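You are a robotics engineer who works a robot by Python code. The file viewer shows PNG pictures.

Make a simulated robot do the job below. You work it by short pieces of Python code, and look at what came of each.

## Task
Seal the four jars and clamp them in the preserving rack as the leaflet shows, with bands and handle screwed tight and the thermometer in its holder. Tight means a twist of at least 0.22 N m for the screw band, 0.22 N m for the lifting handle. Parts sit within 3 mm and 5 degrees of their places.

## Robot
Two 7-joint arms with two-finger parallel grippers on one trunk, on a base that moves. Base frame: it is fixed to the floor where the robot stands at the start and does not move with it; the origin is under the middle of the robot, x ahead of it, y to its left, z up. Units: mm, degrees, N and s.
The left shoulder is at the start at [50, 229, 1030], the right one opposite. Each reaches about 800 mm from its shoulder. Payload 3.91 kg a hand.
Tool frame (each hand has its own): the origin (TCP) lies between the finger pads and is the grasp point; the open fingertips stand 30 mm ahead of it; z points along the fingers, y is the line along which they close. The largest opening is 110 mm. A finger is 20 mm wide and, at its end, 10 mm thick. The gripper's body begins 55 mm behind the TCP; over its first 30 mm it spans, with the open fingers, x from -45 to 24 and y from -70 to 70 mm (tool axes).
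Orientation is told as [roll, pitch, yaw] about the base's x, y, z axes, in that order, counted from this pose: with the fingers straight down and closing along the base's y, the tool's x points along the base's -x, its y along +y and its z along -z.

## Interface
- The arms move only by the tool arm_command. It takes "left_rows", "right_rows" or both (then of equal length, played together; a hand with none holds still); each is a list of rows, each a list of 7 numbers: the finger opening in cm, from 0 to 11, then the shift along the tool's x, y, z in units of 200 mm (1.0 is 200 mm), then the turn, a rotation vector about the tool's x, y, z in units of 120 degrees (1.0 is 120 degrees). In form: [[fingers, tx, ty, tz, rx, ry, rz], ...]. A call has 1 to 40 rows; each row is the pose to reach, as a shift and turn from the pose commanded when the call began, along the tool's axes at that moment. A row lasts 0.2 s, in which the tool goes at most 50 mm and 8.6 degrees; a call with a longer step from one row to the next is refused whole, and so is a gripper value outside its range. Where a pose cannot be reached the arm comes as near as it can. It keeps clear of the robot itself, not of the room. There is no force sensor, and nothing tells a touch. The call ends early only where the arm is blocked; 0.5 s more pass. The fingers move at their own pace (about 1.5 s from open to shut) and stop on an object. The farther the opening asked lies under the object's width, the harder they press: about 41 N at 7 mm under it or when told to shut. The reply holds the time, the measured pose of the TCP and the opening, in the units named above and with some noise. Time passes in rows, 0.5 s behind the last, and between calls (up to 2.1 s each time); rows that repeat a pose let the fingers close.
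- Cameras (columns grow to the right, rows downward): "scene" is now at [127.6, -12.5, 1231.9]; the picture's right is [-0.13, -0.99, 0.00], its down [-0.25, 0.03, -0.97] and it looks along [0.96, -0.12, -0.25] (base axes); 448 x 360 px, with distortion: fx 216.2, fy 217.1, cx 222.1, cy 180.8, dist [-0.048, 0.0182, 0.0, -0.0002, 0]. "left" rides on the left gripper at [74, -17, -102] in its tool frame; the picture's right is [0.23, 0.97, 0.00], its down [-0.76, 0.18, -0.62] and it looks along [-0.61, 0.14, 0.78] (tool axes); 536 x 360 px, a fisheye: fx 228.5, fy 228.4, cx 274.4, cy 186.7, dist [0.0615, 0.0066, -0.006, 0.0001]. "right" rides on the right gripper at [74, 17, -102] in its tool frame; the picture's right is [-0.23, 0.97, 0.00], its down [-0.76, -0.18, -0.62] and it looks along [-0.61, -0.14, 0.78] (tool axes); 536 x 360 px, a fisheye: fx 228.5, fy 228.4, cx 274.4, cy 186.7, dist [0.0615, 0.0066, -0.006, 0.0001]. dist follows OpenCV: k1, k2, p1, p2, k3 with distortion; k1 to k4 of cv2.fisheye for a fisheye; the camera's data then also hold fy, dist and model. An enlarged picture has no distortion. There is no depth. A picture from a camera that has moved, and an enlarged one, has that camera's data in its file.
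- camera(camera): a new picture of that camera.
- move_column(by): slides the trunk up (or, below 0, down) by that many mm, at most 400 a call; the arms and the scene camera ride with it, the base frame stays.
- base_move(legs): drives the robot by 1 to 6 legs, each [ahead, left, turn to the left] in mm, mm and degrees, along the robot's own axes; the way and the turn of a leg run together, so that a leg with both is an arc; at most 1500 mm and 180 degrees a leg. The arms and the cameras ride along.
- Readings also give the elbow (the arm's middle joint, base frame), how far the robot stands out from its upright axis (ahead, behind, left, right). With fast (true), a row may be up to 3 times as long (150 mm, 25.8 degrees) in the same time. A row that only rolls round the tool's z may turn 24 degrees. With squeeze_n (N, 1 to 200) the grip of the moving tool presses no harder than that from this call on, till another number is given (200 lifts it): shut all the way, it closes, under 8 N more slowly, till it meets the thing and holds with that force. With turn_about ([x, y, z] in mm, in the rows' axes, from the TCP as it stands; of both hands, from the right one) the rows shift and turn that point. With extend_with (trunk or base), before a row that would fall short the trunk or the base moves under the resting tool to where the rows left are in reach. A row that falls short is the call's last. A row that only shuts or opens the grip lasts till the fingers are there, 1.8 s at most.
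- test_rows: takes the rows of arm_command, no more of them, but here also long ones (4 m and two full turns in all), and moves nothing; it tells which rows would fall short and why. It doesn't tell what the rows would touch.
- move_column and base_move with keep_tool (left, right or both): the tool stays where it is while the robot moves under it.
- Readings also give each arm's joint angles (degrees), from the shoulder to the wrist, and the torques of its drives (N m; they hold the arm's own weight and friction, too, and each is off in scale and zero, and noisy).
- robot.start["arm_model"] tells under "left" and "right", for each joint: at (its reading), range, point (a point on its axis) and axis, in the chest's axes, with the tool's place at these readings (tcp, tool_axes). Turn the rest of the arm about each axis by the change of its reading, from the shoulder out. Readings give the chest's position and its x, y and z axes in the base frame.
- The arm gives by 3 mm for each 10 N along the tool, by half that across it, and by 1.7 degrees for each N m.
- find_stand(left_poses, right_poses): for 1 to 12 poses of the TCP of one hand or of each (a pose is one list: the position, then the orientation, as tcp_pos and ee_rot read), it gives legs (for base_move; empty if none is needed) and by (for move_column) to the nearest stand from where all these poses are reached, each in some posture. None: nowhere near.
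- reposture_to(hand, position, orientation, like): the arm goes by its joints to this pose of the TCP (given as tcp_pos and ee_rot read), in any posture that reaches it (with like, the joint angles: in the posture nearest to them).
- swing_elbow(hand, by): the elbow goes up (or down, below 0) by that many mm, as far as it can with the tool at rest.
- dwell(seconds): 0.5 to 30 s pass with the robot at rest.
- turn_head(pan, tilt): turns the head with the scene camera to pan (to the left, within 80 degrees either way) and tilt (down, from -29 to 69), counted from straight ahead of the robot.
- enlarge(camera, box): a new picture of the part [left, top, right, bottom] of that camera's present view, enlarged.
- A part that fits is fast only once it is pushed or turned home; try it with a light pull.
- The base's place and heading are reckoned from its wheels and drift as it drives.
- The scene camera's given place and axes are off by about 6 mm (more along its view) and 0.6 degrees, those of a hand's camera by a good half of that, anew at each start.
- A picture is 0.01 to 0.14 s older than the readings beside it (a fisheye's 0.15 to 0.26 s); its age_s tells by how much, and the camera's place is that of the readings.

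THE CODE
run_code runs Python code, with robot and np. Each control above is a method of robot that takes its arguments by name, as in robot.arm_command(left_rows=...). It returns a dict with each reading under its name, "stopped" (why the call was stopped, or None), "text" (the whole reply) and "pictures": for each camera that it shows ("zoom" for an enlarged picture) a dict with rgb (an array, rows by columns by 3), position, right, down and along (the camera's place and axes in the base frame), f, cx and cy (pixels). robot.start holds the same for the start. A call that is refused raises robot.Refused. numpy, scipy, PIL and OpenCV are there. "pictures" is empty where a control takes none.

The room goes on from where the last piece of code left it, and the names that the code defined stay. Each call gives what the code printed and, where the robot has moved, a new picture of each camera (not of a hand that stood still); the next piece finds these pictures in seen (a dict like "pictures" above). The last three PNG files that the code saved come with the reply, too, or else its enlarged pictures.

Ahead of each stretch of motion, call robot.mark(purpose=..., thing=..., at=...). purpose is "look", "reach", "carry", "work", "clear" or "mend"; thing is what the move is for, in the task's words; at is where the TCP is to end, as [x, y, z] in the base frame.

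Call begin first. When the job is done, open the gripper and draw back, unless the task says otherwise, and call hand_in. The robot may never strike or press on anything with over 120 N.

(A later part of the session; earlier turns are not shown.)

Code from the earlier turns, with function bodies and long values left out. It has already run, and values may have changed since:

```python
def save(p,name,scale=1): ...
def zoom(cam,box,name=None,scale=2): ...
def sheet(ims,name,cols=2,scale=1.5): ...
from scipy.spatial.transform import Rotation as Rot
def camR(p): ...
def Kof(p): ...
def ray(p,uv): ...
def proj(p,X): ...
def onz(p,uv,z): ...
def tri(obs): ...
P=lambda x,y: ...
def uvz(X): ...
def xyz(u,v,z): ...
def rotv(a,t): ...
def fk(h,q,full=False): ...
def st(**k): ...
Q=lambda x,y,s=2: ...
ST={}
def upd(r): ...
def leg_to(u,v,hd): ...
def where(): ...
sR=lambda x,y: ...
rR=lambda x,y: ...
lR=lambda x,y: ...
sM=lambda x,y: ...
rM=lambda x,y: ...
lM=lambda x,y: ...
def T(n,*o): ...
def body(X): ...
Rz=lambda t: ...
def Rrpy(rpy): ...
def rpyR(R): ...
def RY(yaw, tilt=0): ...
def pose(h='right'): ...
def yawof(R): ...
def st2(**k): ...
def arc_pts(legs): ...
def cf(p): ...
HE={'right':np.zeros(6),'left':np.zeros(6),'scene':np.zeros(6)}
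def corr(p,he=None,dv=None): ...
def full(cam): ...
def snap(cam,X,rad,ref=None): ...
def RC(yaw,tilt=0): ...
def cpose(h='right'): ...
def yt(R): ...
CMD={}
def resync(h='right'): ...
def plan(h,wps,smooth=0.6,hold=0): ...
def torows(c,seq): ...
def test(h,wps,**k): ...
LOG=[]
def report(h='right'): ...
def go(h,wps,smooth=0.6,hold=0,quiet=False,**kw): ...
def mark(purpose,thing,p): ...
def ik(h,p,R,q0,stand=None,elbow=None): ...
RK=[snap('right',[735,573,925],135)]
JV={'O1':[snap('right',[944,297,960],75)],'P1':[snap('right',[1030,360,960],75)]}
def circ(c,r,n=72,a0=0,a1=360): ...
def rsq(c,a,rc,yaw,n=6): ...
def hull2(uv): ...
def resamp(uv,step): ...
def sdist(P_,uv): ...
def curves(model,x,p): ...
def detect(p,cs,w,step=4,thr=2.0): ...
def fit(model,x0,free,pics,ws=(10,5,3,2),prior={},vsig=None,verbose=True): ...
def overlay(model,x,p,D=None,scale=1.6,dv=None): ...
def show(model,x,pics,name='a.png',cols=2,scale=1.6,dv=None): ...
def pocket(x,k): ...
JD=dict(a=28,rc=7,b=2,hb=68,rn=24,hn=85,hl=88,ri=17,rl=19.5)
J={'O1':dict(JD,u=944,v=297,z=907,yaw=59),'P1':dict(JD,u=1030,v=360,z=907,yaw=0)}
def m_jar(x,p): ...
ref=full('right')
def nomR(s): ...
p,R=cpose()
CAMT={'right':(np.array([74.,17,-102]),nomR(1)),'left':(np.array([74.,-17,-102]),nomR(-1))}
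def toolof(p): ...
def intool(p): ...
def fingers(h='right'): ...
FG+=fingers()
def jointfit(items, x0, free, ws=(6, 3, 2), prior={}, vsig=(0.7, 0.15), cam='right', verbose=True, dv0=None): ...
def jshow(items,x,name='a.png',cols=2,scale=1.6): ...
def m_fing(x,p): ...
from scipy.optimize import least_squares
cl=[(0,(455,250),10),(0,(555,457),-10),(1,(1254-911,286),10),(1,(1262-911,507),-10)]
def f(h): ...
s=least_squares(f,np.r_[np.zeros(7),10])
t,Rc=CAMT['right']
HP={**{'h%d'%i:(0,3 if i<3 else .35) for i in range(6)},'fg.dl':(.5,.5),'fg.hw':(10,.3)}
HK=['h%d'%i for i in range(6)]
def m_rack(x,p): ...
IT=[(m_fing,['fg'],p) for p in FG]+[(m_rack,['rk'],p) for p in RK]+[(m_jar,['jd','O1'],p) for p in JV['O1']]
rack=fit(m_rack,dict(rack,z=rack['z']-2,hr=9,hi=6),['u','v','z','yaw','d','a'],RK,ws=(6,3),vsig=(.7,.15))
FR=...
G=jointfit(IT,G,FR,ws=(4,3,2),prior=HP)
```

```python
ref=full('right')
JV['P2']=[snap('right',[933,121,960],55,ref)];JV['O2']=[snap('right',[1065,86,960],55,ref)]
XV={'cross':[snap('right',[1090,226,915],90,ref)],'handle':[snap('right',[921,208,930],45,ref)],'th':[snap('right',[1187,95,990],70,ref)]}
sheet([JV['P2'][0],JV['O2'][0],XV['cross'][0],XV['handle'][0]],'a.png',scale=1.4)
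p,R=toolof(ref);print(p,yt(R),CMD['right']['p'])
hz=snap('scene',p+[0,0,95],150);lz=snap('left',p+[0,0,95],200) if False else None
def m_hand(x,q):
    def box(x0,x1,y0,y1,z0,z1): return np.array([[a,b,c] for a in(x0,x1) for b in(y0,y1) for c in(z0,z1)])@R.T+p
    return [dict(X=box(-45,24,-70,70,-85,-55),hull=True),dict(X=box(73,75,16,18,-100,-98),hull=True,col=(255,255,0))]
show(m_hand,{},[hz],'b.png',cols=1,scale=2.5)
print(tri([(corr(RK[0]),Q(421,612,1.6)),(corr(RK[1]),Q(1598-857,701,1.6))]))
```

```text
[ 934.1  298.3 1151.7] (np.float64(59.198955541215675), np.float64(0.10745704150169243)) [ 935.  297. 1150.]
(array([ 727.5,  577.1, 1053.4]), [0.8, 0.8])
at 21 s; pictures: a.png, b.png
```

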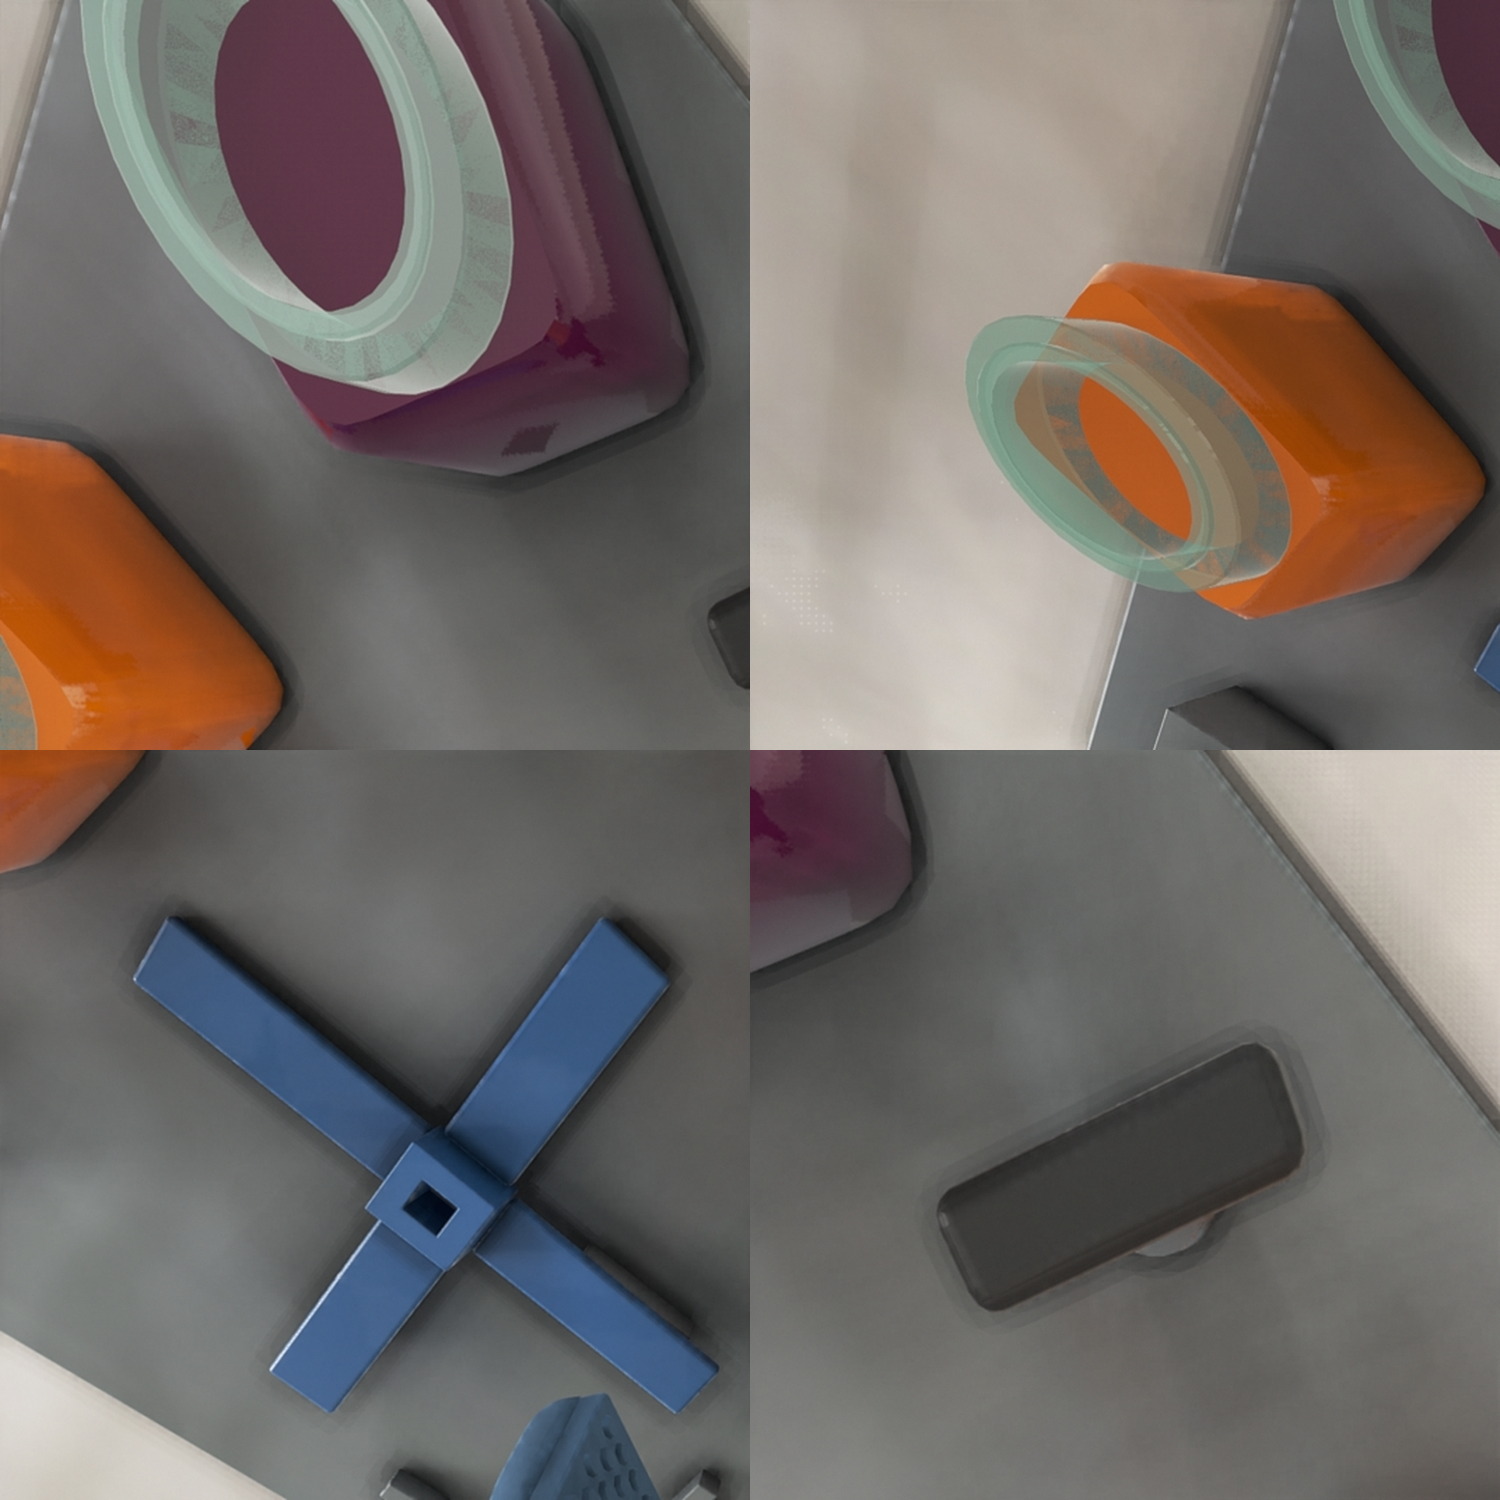

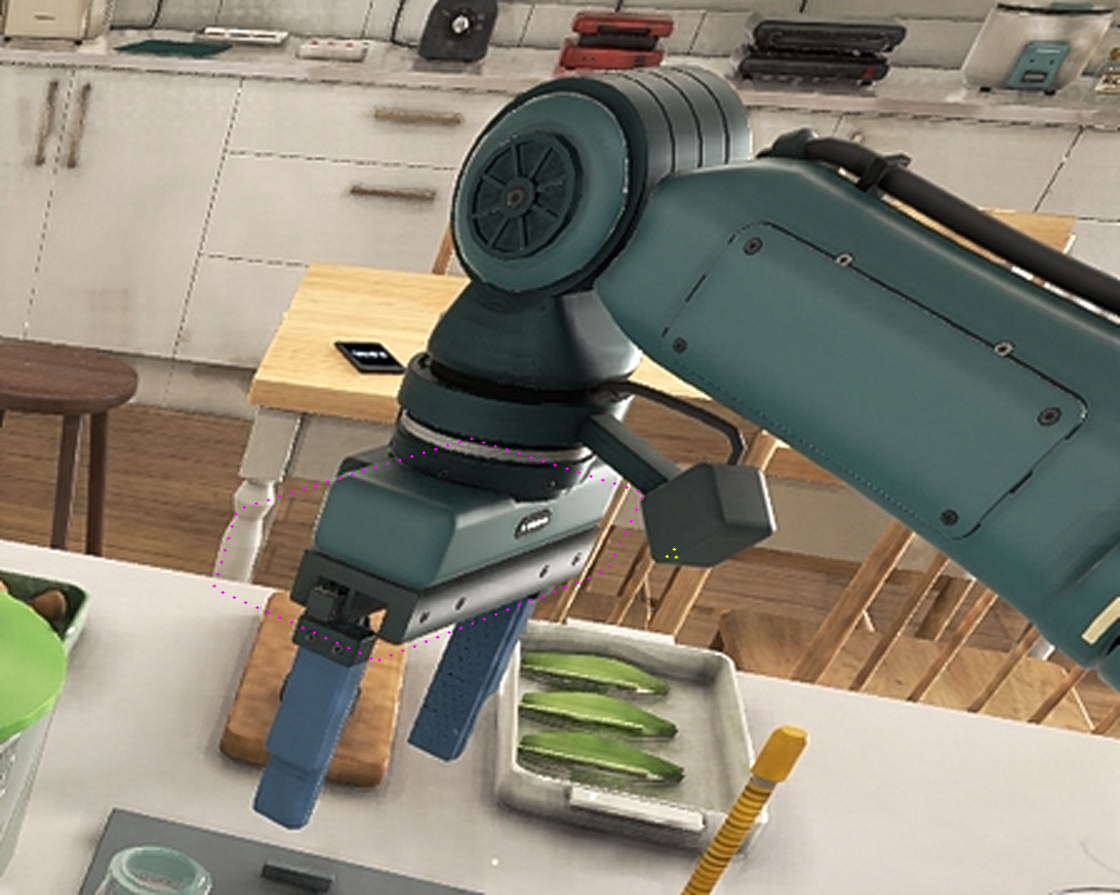

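```python
def sync(h='right',ref=None):
    ref=ref or full(h);p,R=toolof(ref);y,t=yt(R);y+=360*round((CMD[h]['yaw']-y)/360)
    e=Rot.from_matrix(R@CMD[h]['R'].T).as_rotvec(degrees=True)
    print('actual-cmd',np.round(p-CMD[h]['p'],2).tolist(),np.round(e,2).tolist())
    CMD[h]=dict(p=p,R=R,yaw=y,tilt=t,w=CMD[h]['w']);return ref
sync()
go('right',[dict(p=[G['O1.u'],G['O1.v'],1045],yaw=G['O1.yaw'],tilt=0,w=80,v=150)])
ref=sync()
z=snap('right',[G['O1.u'],G['O1.v'],960],60,ref);JV['O1'].append(z);FG+=fingers()
x=fit(m_jar,jointfit.sub(G,['jd','O1']),['u','v','z','yaw'],[z],ws=(8,4,2))
show(m_jar,x,[z])
```

```text
actual-cmd [-0.87, 1.34, 1.71] [0.07, -0.29, 0.2]
t=22.9 right tcp [ 938.7  300.5 1045.1] err [ 1.  -3.3  0.1] rot err [-0.07, 0.28, -0.2] w 80.0 elbow [ 742.6   74.  1263.6] chest z 1273.0
  q [ 109.9   93.6 -115.5   83.8   89.5  -84.4   -5.3] tau [4.53, -4.46, 5.88, -1.47, 0.1, 0.04, 0.12] 
actual-cmd [-0.45, -1.49, 0.43] [0.08, 0.17, -0.18]
u=937.14(0.06) v=303.39(0.06) z=909.76(0.17) yaw=58.37(0.28) | n=330 med=0.24px
at 23 s; pictures: scene, right, a.png
```

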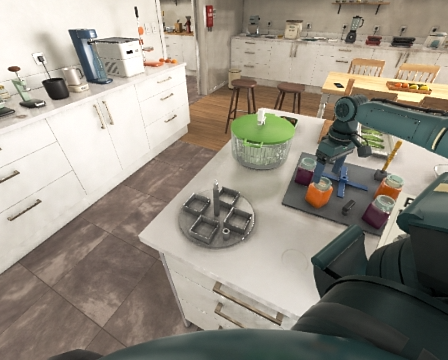

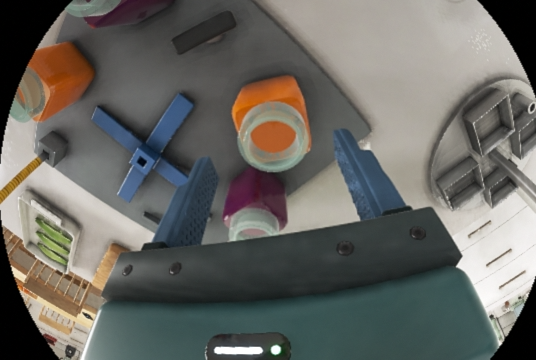

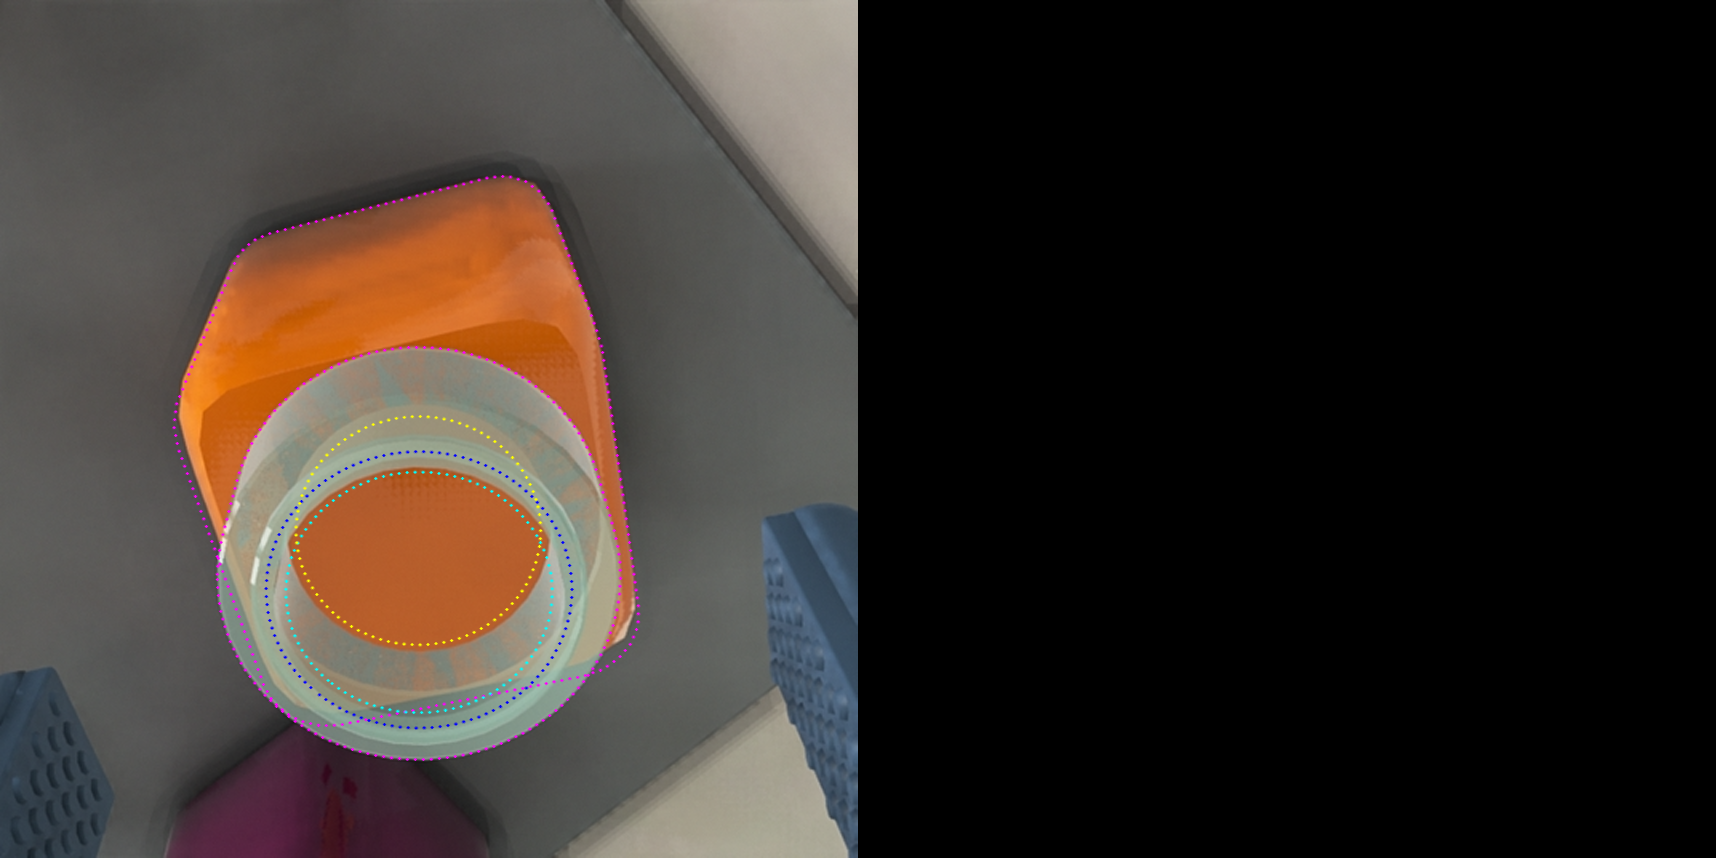

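```python
def grip(h,w,squeeze=None,quiet=False):
    kw={} if squeeze is None else dict(squeeze_n=squeeze)
    r=upd(robot.arm_command(**{h+'_rows':[[w/10,0,0,0,0,0,0]]},**kw));CMD[h]['w']=w
    if not quiet: report(h)
go('right',[dict(p=[x['u'],x['v'],984],yaw=x['yaw'],tilt=0,v=100)])
ref=sync()
grip('right',0,squeeze=35)
ref=sync()
z=snap('right',[x['u'],x['v'],960],60,ref)
xg=fit(m_jar,x,['u','v','z','yaw'],[z],ws=(8,4,2))
p,R=toolof(ref);print(p,yt(R),R.T@(np.array([xg['u'],xg['v'],xg['z']])-p))
show(m_jar,xg,[z],cols=1)
```

```text
t=24.6 right tcp [938.4 302.2 981.9] err [ 1.2 -1.2 -2.1] rot err [-0.06, 0.28, -0.17] w 80.0 elbow [ 746.6   88.3 1266.2] chest z 1273.0
  q [ 102.3   90.5 -120.9   80.9   93.1  -71.8   -5.9] tau [4.66, -2.73, 5.52, -1.34, 0.03, 0.07, 0.18] 
actual-cmd [2.32, 0.34, -1.73] [0.0, 0.15, -0.17]
t=25.8 right tcp [938.5 302.2 981.9] err [-1.  -1.6 -0.4] rot err [-0.06, 0.13, 0.0] w 57.7 elbow [ 746.6   88.3 1266.2] chest z 1273.0
  q [ 102.3   90.5 -120.9   80.9   93.1  -71.7   -5.9] tau [4.72, -2.32, 5.32, -1.4, 0.09, 0.01, 0.19] 
actual-cmd [0.05, -0.08, 0.02] [0.02, -0.02, 0.0]
u=939.43(0.06) v=303.55(0.06) z=908.48(0.11) yaw=58.31(0.29) | n=323 med=0.22px
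[939.5 303.7 982.3] (np.float64(58.20042750967931), np.float64(-0.05377110051903369)) [ 0.1 -0.1 73.8]
at 26 s; pictures: scene, right, a.png
```

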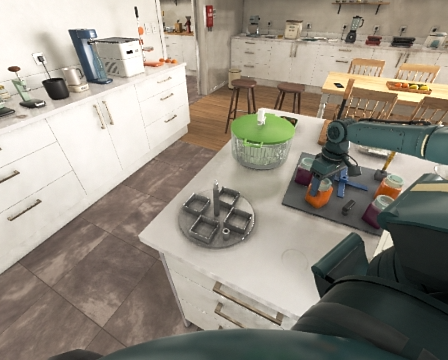

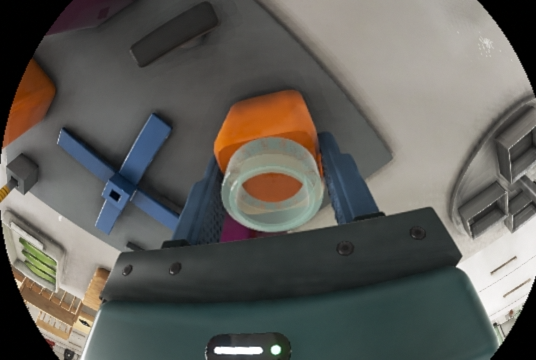

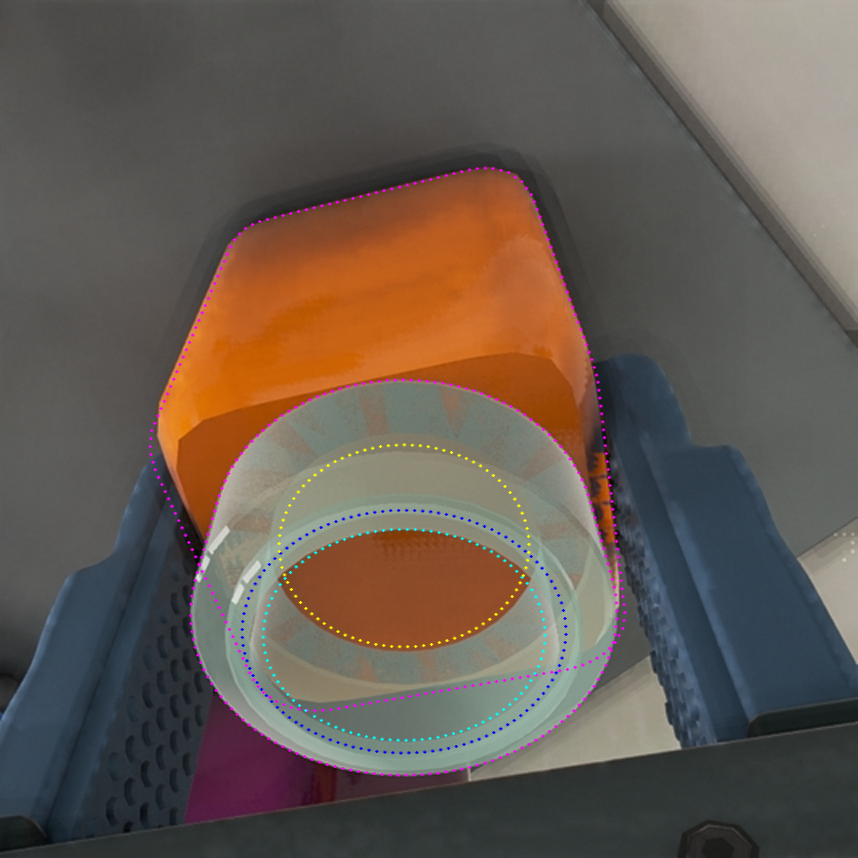

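```python
rack=jointfit.sub(G,['rk']);JDm=jointfit.sub(G,['jd'])
F=pocket(rack,'F');print(F)
mark('carry','orange jar to the far pocket',[*F,984])
w=[dict(p=[939,304,1045],v=130),dict(p=[F[0],F[1],1045],yaw=rack['yaw'],v=180),dict(p=[F[0],F[1],1020],v=80)]
print(test('right',w))
go('right',w)
ref=sync()
z=snap('right',[rack['u']+30,rack['v'],932],110,ref);z['use']='FLR';RK.append(z)
z2=snap('right',[F[0],F[1],970],65,ref)
xr=fit(m_rack,rack,['u','v','z','yaw'],[z],ws=(8,4,2))
p,R=toolof(ref);c=p+R@[0.1,-0.1,73.8]
xg=fit(m_jar,dict(xg,u=c[0],v=c[1],z=c[2],yaw=yt(R)[0]),['u','v','z','yaw'],[z2],ws=(6,4,2));print(R.T@(np.array([xg['u'],xg['v'],xg['z']])-p),pocket(xr,'F'))
sheet([overlay(m_rack,xr,z),overlay(lambda x,p:m_jar(xg,p)+m_rack(xr,p),{},z2)],'a.png',scale=1)
```

```text
[802.  577.8]
(16, 'every row is in reach')
t=29.3 right tcp [ 799.2  576.5 1020.1] err [-2.7 -1.3  0.1] rot err [-0.19, -0.36, 0.27] w 0.0 elbow [ 766.   292.2 1297.6] chest z 1272.8
  q [  98.6   51.8 -115.5   79.6   98.7  -72.9   86.7] tau [11.99, -0.34, 5.39, -1.41, -0.01, 0.15, 0.13] 
actual-cmd [-1.88, 0.19, 0.3] [-0.26, -0.31, 0.24]
u=728.50(0.05) v=576.57(0.06) z=929.51(0.15) yaw=0.75(0.04) | n=427 med=0.14px
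u=798.79(0.19) v=577.55(0.17) z=947.52(0.53) yaw=0.92(0.55) | n=68 med=0.46px
[ 1.6 -0.1 72.8] [802.4 577.5]
at 29 s; pictures: scene, right, a.png
```

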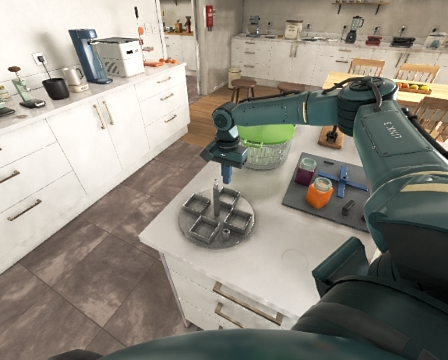

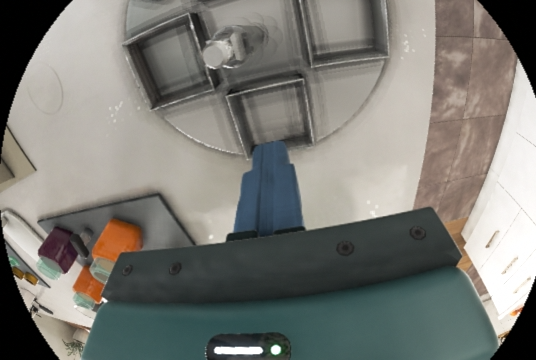

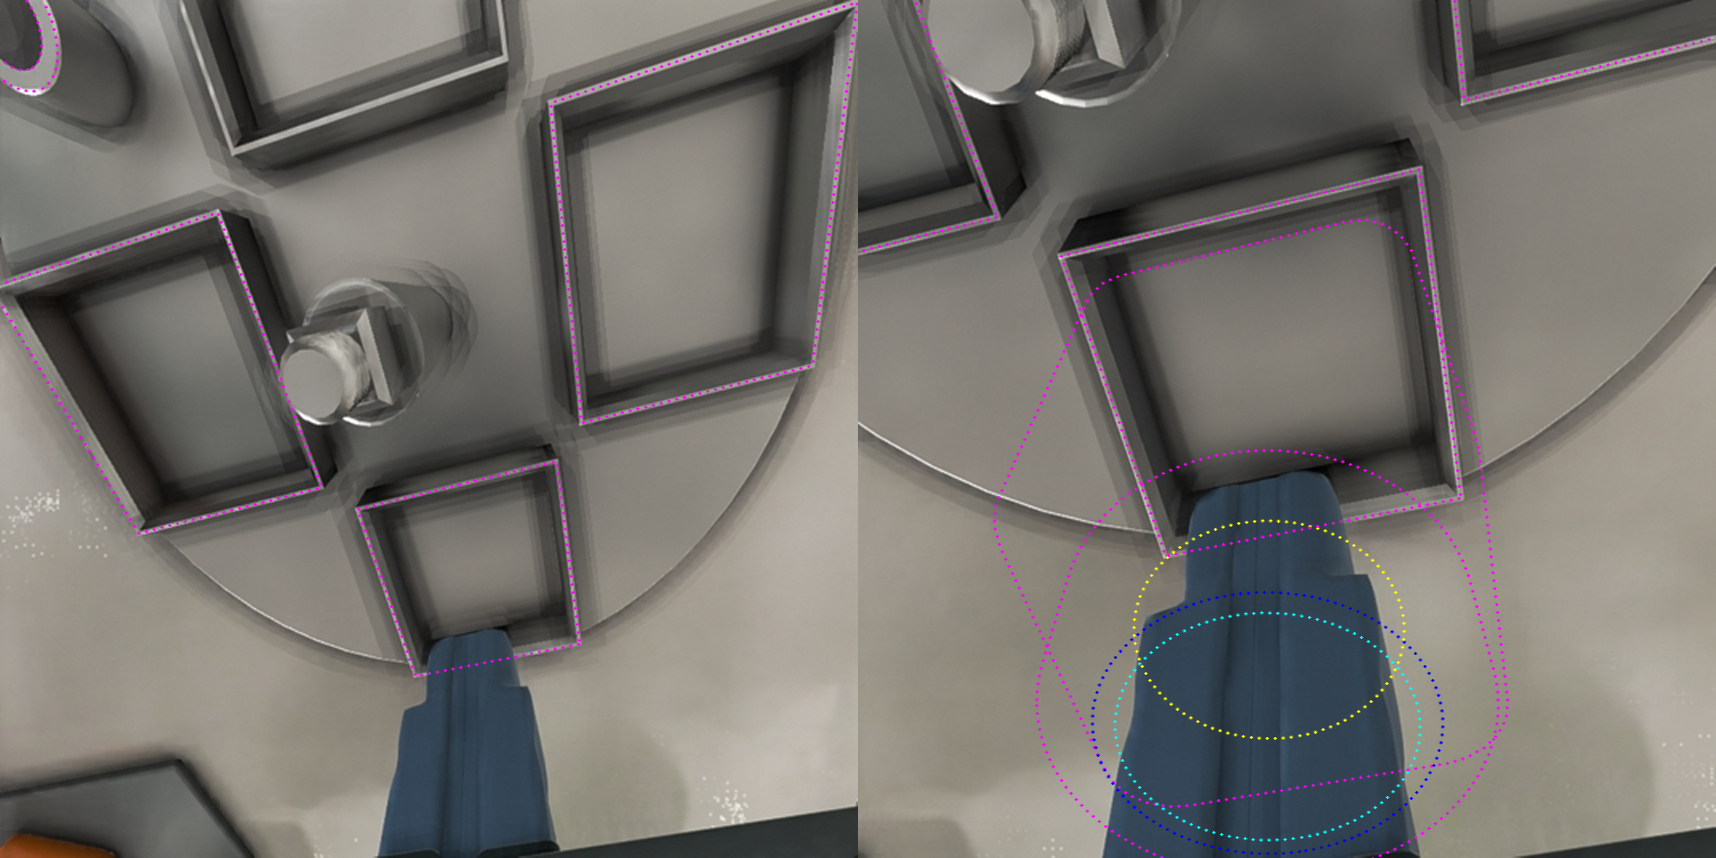

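```python
for e in LOG[-3:]:
    print({k:e[2][k] for k in ['time','right_width','right_joint torques','stopped']})
print(torows(dict(p=np.array([939.5,303.7,982.3]),R=RC(58.2)),[dict(p=np.array([939,304,1000.]),R=RC(58.2),w=0)]))
z=snap('right',[939,303,955],55);s=snap('scene',[939,303,955],70)
xa=fit(m_jar,dict(x),['u','v','yaw'],[z],ws=(10,6,3,2))
sheet([overlay(m_jar,xa,z),overlay(m_jar,xa,s,scale=2)],'a.png',scale=1)
save(JV['O1'][2],'b.png',1.6)
```

```text
{'time': 22.9, 'right_width': 80.0, 'right_joint torques': [4.53, -4.46, 5.88, -1.47, 0.1, 0.04, 0.12], 'stopped': None}
{'time': 24.6, 'right_width': 80.0, 'right_joint torques': [4.66, -2.73, 5.52, -1.34, 0.03, 0.07, 0.18], 'stopped': None}
{'time': 29.3, 'right_width': 0.0, 'right_joint torques': [11.99, -0.34, 5.39, -1.41, -0.01, 0.15, 0.13], 'stopped': None}
[[0.0, 4.255044926134942e-05, 0.0029151654257122063, -0.08850000000000023, 0.0, 0.0, 0.0]]
u=934.33(0.11) v=305.07(0.17) yaw=58.92(0.54) | n=170 med=0.23px
at 29 s; pictures: a.png, b.png
```

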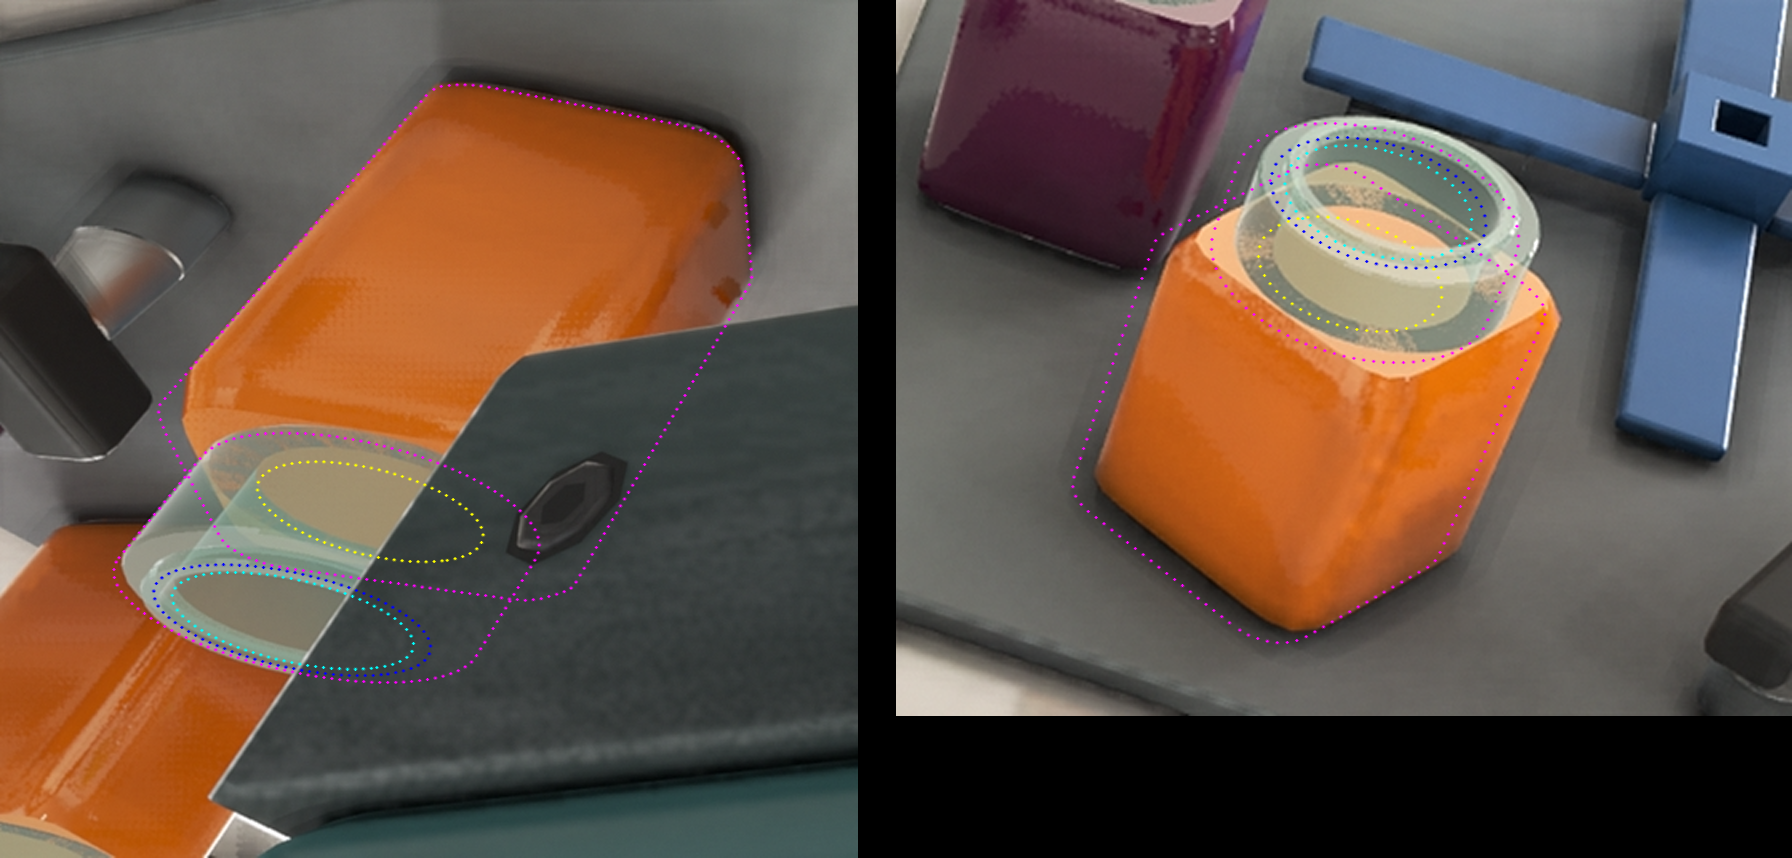

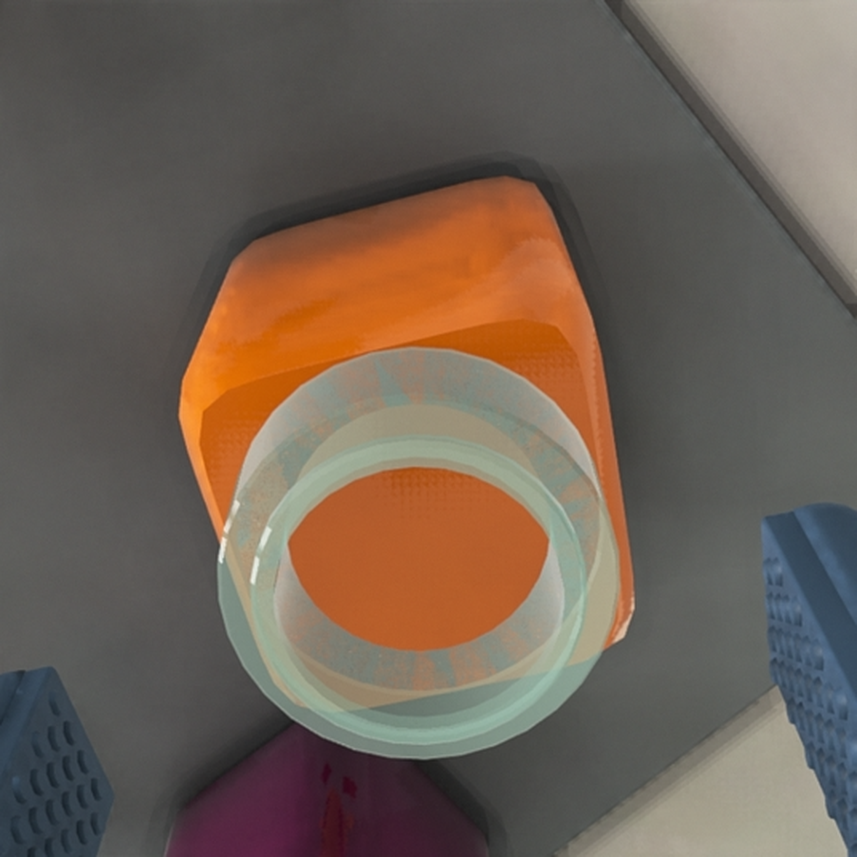

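```python
RK[-1]['use']='FLRN'
IT=[(m_fing,['fg'],p) for p in FG]+[(m_rack,['rk'],p) for p in RK]+[(m_jar,['jd','O1'],p) for p in JV['O1']]
def m_jar(x,p):
    c=lambda z:[x['u'],x['v'],x['z']+z]
    b=x['b'];bt=x.get('bt',3);ht=x.get('ht',5)
    body=np.vstack([rsq(c(0),x['a']-b,x['rc']-b*.5,x['yaw']),rsq(c(b),x['a'],x['rc'],x['yaw']),rsq(c(x['hb']-ht),x['a'],x['rc'],x['yaw']),rsq(c(x['hb']),x['a']-bt,x['rc']-bt*.5,x['yaw'])])
    neck=np.vstack([circ(c(x['hb']),x['rn']),circ(c(x['hn']),x['rn'])])
    return [dict(X=body,hull=True,not_in=[1],thr=4),dict(X=neck,hull=True,thr=4),dict(X=circ(c(x['hl']),x['ri']),col=(0,255,255),kind='none'),dict(X=circ(c(x['hl']),x['rl']),col=(0,0,255),kind='none')]
IT=[(m_fing,['fg'],p) for p in FG]+[(m_rack,['rk'],p) for p in RK]+[(m_jar,['jd','O1'],p) for p in JV['O1']]
G.update({'jd.bt':3,'jd.ht':5});FR2=FR+['jd.bt','jd.ht']
G=jointfit(IT,G,FR2,ws=(6,4,2),prior={**HP,'jd.bt':(3,1),'jd.ht':(5,2)},vsig=(.5,.1))
HE['right']=np.array([G[k] for k in HK]);print('camera in tool',t+Rc@HE['right'][:3])
jshow([IT[i] for i in(2,3,6,9)],G,scale=1.4)
```

```text
h0=0.47(0.20) h1=-2.14(0.24) h2=2.55(0.85) h3=0.09(0.08) h4=0.42(0.07) h5=0.02(0.06) fg.dl=0.65(0.25) fg.hw=9.90(0.08) rk.u=728.04(0.54) rk.v=576.60(0.46) rk.z=930.31(0.83) rk.yaw=0.72(0.09) rk.d=73.92(0.11) rk.a=32.62(0.05) rk.hd=65.81(0.14) rk.hz=8.81(0.26) rk.hr=9.48(0.14) rk.hi=6.02(0.15) jd.a=28.89(0.09) jd.rc=10.26(0.30) jd.hb=69.42(0.42) jd.rn=25.85(0.09) jd.hn=86.45(0.39) O1.u=937.88(0.49) O1.v=303.31(0.42) O1.z=909.17(0.91) O1.yaw=58.55(0.21) jd.bt=3.00(1.00) jd.ht=6.35(0.48)
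med px [0.13, 0.15, 0.14, 0.4, 0.18, 0.23, 0.1, 0.15, 0.17, 0.18]
  view 17.4 [0.16, -0.12, 0.25, 0.0, 0.04, 0.1]
  view 21.1 [-0.02, -0.36, 0.38, 0.02, -0.03, -0.09]
  view 22.9 [-0.46, 0.03, 0.29, -0.03, -0.04, -0.01]
  view 29.3 [0.07, 0.35, -1.02, 0.04, -0.03, 0.0]
camera in tool [ 74.   17.5 -98.7]
at 29 s; pictures: a.png
```

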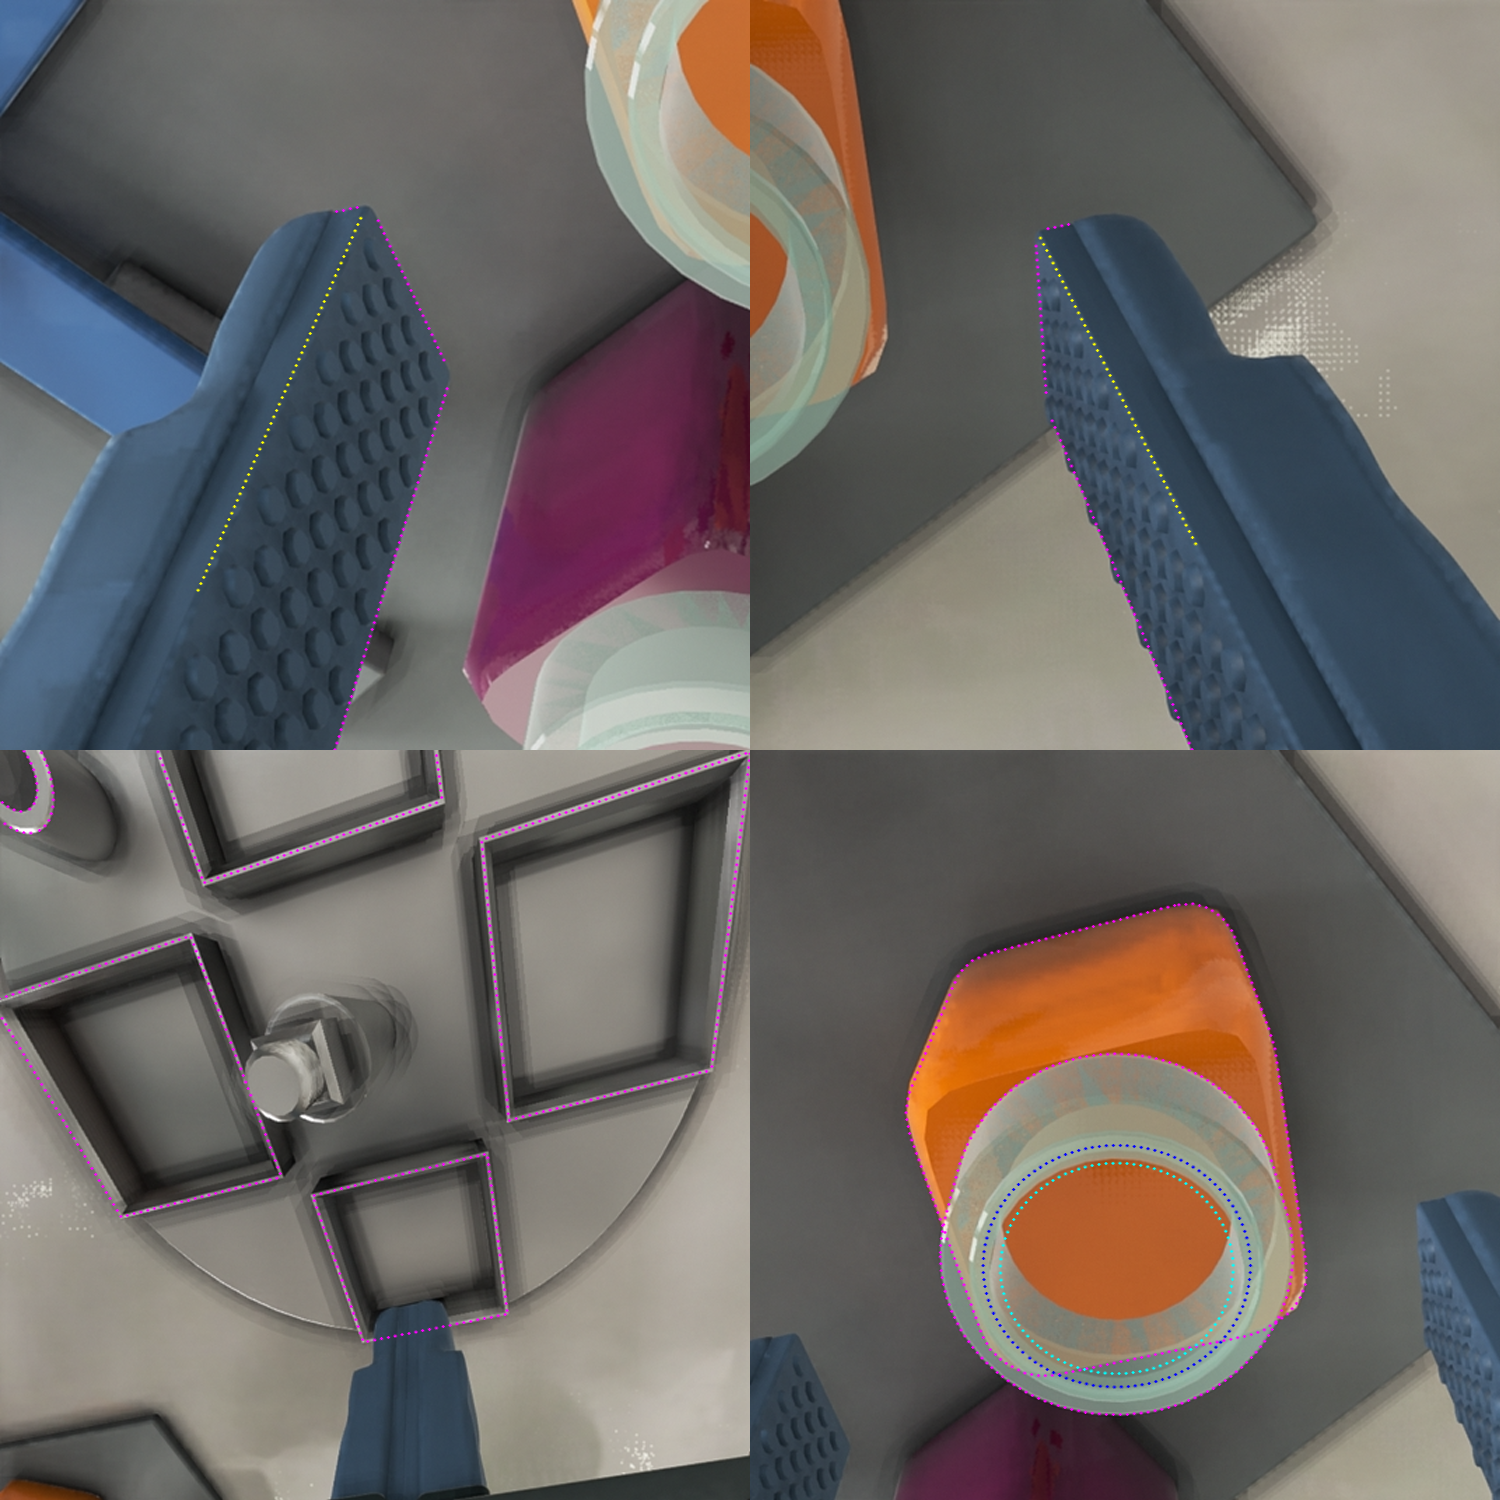

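```python
rack=jointfit.sub(G,['rk']);JDm=jointfit.sub(G,['jd'])
mark('mend','orange jar that slipped out',[936,304,984])
go('right',[dict(p=[802,570,1055],w=80,v=130),dict(p=[936,304,1055],yaw=58.6,v=200),dict(p=[936,304,1045])])
ref=sync()
z=snap('right',[936,304,960],60,ref)
x=fit(m_jar,dict(JDm,u=936,v=304,z=909,yaw=58.6),['u','v','z','yaw'],[z],ws=(12,8,4,2))
show(m_jar,x,[z],cols=1)
```

```text
t=32.4 right tcp [ 933.5  302.6 1043.5] err [-2.5 -1.4 -1.5] rot err [-0.19, 0.35, 0.0] w 80.4 elbow [ 742.4   73.  1264.5] chest z 1272.1
  q [ 107.    93.9 -112.6   84.9   89.6  -84.4   -4.9] tau [4.69, -3.8, 6.13, -1.0, 0.03, -0.08, 0.13] 
actual-cmd [-1.54, -0.52, -1.36] [-0.12, 0.4, -0.01]
u=936.56(0.06) v=302.28(0.06) z=908.02(0.15) yaw=58.87(0.23) | n=349 med=0.18px
at 32 s; pictures: scene, right, a.png
```

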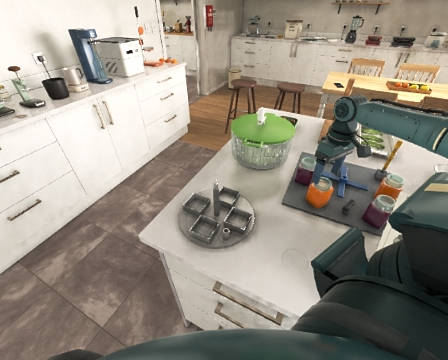

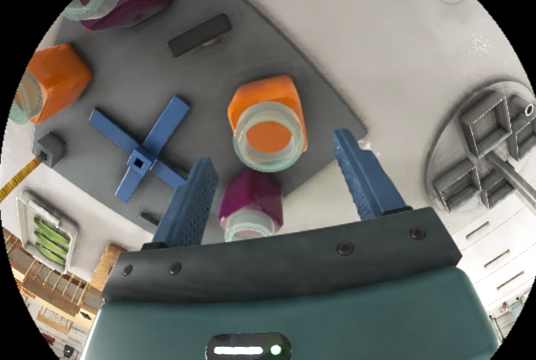

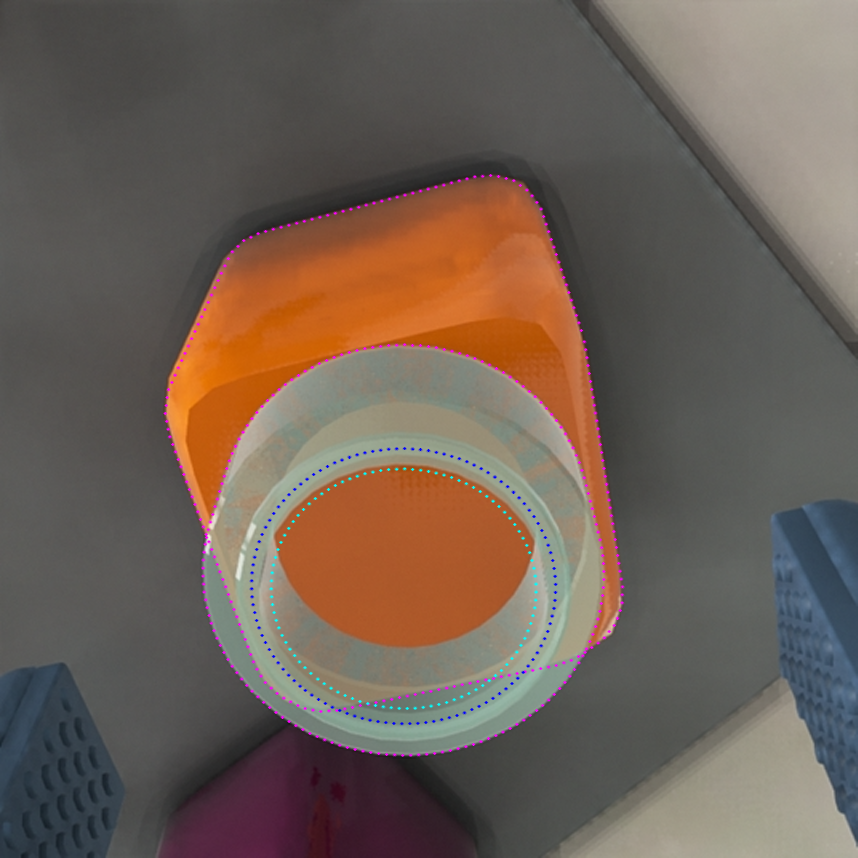

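```python
go('right',[dict(p=[x['u']-1,x['v'],981],yaw=x['yaw'],tilt=0,v=100)])
grip('right',0,squeeze=200)
ref=sync()
def inhand(model,x,ref,rad=60,free=('u','v','z','yaw'),ws=(8,4,2),dz=45):
    z=snap(ref['cam'],[x['u'],x['v'],x['z']+dz],rad,ref);xg=fit(model,x,list(free),[z],ws=ws)
    p,R=toolof(ref);o=R.T@(np.array([xg['u'],xg['v'],xg['z']])-p);print('in hand',np.round(o,2).tolist(),'yaw',round(xg.get('yaw',0)-yt(R)[0],2));return xg,o,z
xg,o,z1=inhand(m_jar,x,ref)
mark('carry','orange jar to the far pocket',[*pocket(rack,'F'),984])
go('right',[dict(p=CMD['right']['p']+[0,0,18],v=40)])
ref=sync();p,R=toolof(ref);c=p+R@o
xg2,o2,z2=inhand(m_jar,dict(xg,u=c[0],v=c[1],z=c[2]),ref)
sheet([overlay(m_jar,xg,z1),overlay(m_jar,xg2,z2)],'a.png',scale=1)
```

```text
t=34.1 right tcp [937.3 300.8 981.6] err [ 1.7 -1.4  0.6] rot err [0.26, -0.16, -0.37] w 80.4 elbow [ 749.9   86.6 1263.3] chest z 1272.1
  q [  99.5   91.  -118.1   81.8   92.6  -71.3   -5.7] tau [4.47, -1.79, 5.57, -1.39, 0.05, 0.11, 0.18] 
t=35.3 right tcp [937.4 300.8 981.8] err [ 1.8 -1.4  0.8] rot err [0.34, -0.21, 0.13] w 57.5 elbow [ 749.9   86.6 1263.3] chest z 1272.1
  q [  99.4   91.  -118.    81.9   92.5  -71.3   -6.1] tau [4.55, -1.76, 5.37, -1.49, 0.05, 0.07, 0.14] 
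actual-cmd [0.41, -0.71, 0.13] [0.3, -0.06, 0.19]
u=935.70(0.05) v=300.99(0.06) z=908.97(0.09) yaw=58.72(0.23) | n=359 med=0.23px
in hand [1.0, -0.2, 72.16] yaw -0.34
t=36.8 right tcp [936.  301.7 998.3] err [ 0.1  0.2 -0.8] rot err [0.1, -0.06, -0.06] w 57.5 elbow [ 748.5   80.5 1263.6] chest z 1272.1
  q [ 100.8   92.2 -115.4   82.9   91.4  -75.1   -6. ] tau [5.75, -2.8, 6.85, -1.61, 0.13, -0.08, 0.11] 
actual-cmd [1.61, 0.37, 1.47] [0.07, -0.07, -0.08]
u=937.32(0.05) v=301.38(0.05) z=928.43(0.09) yaw=58.77(0.22) | n=344 med=0.20px
in hand [1.1, -0.05, 72.17] yaw -0.21
at 37 s; pictures: scene, right, a.png
```

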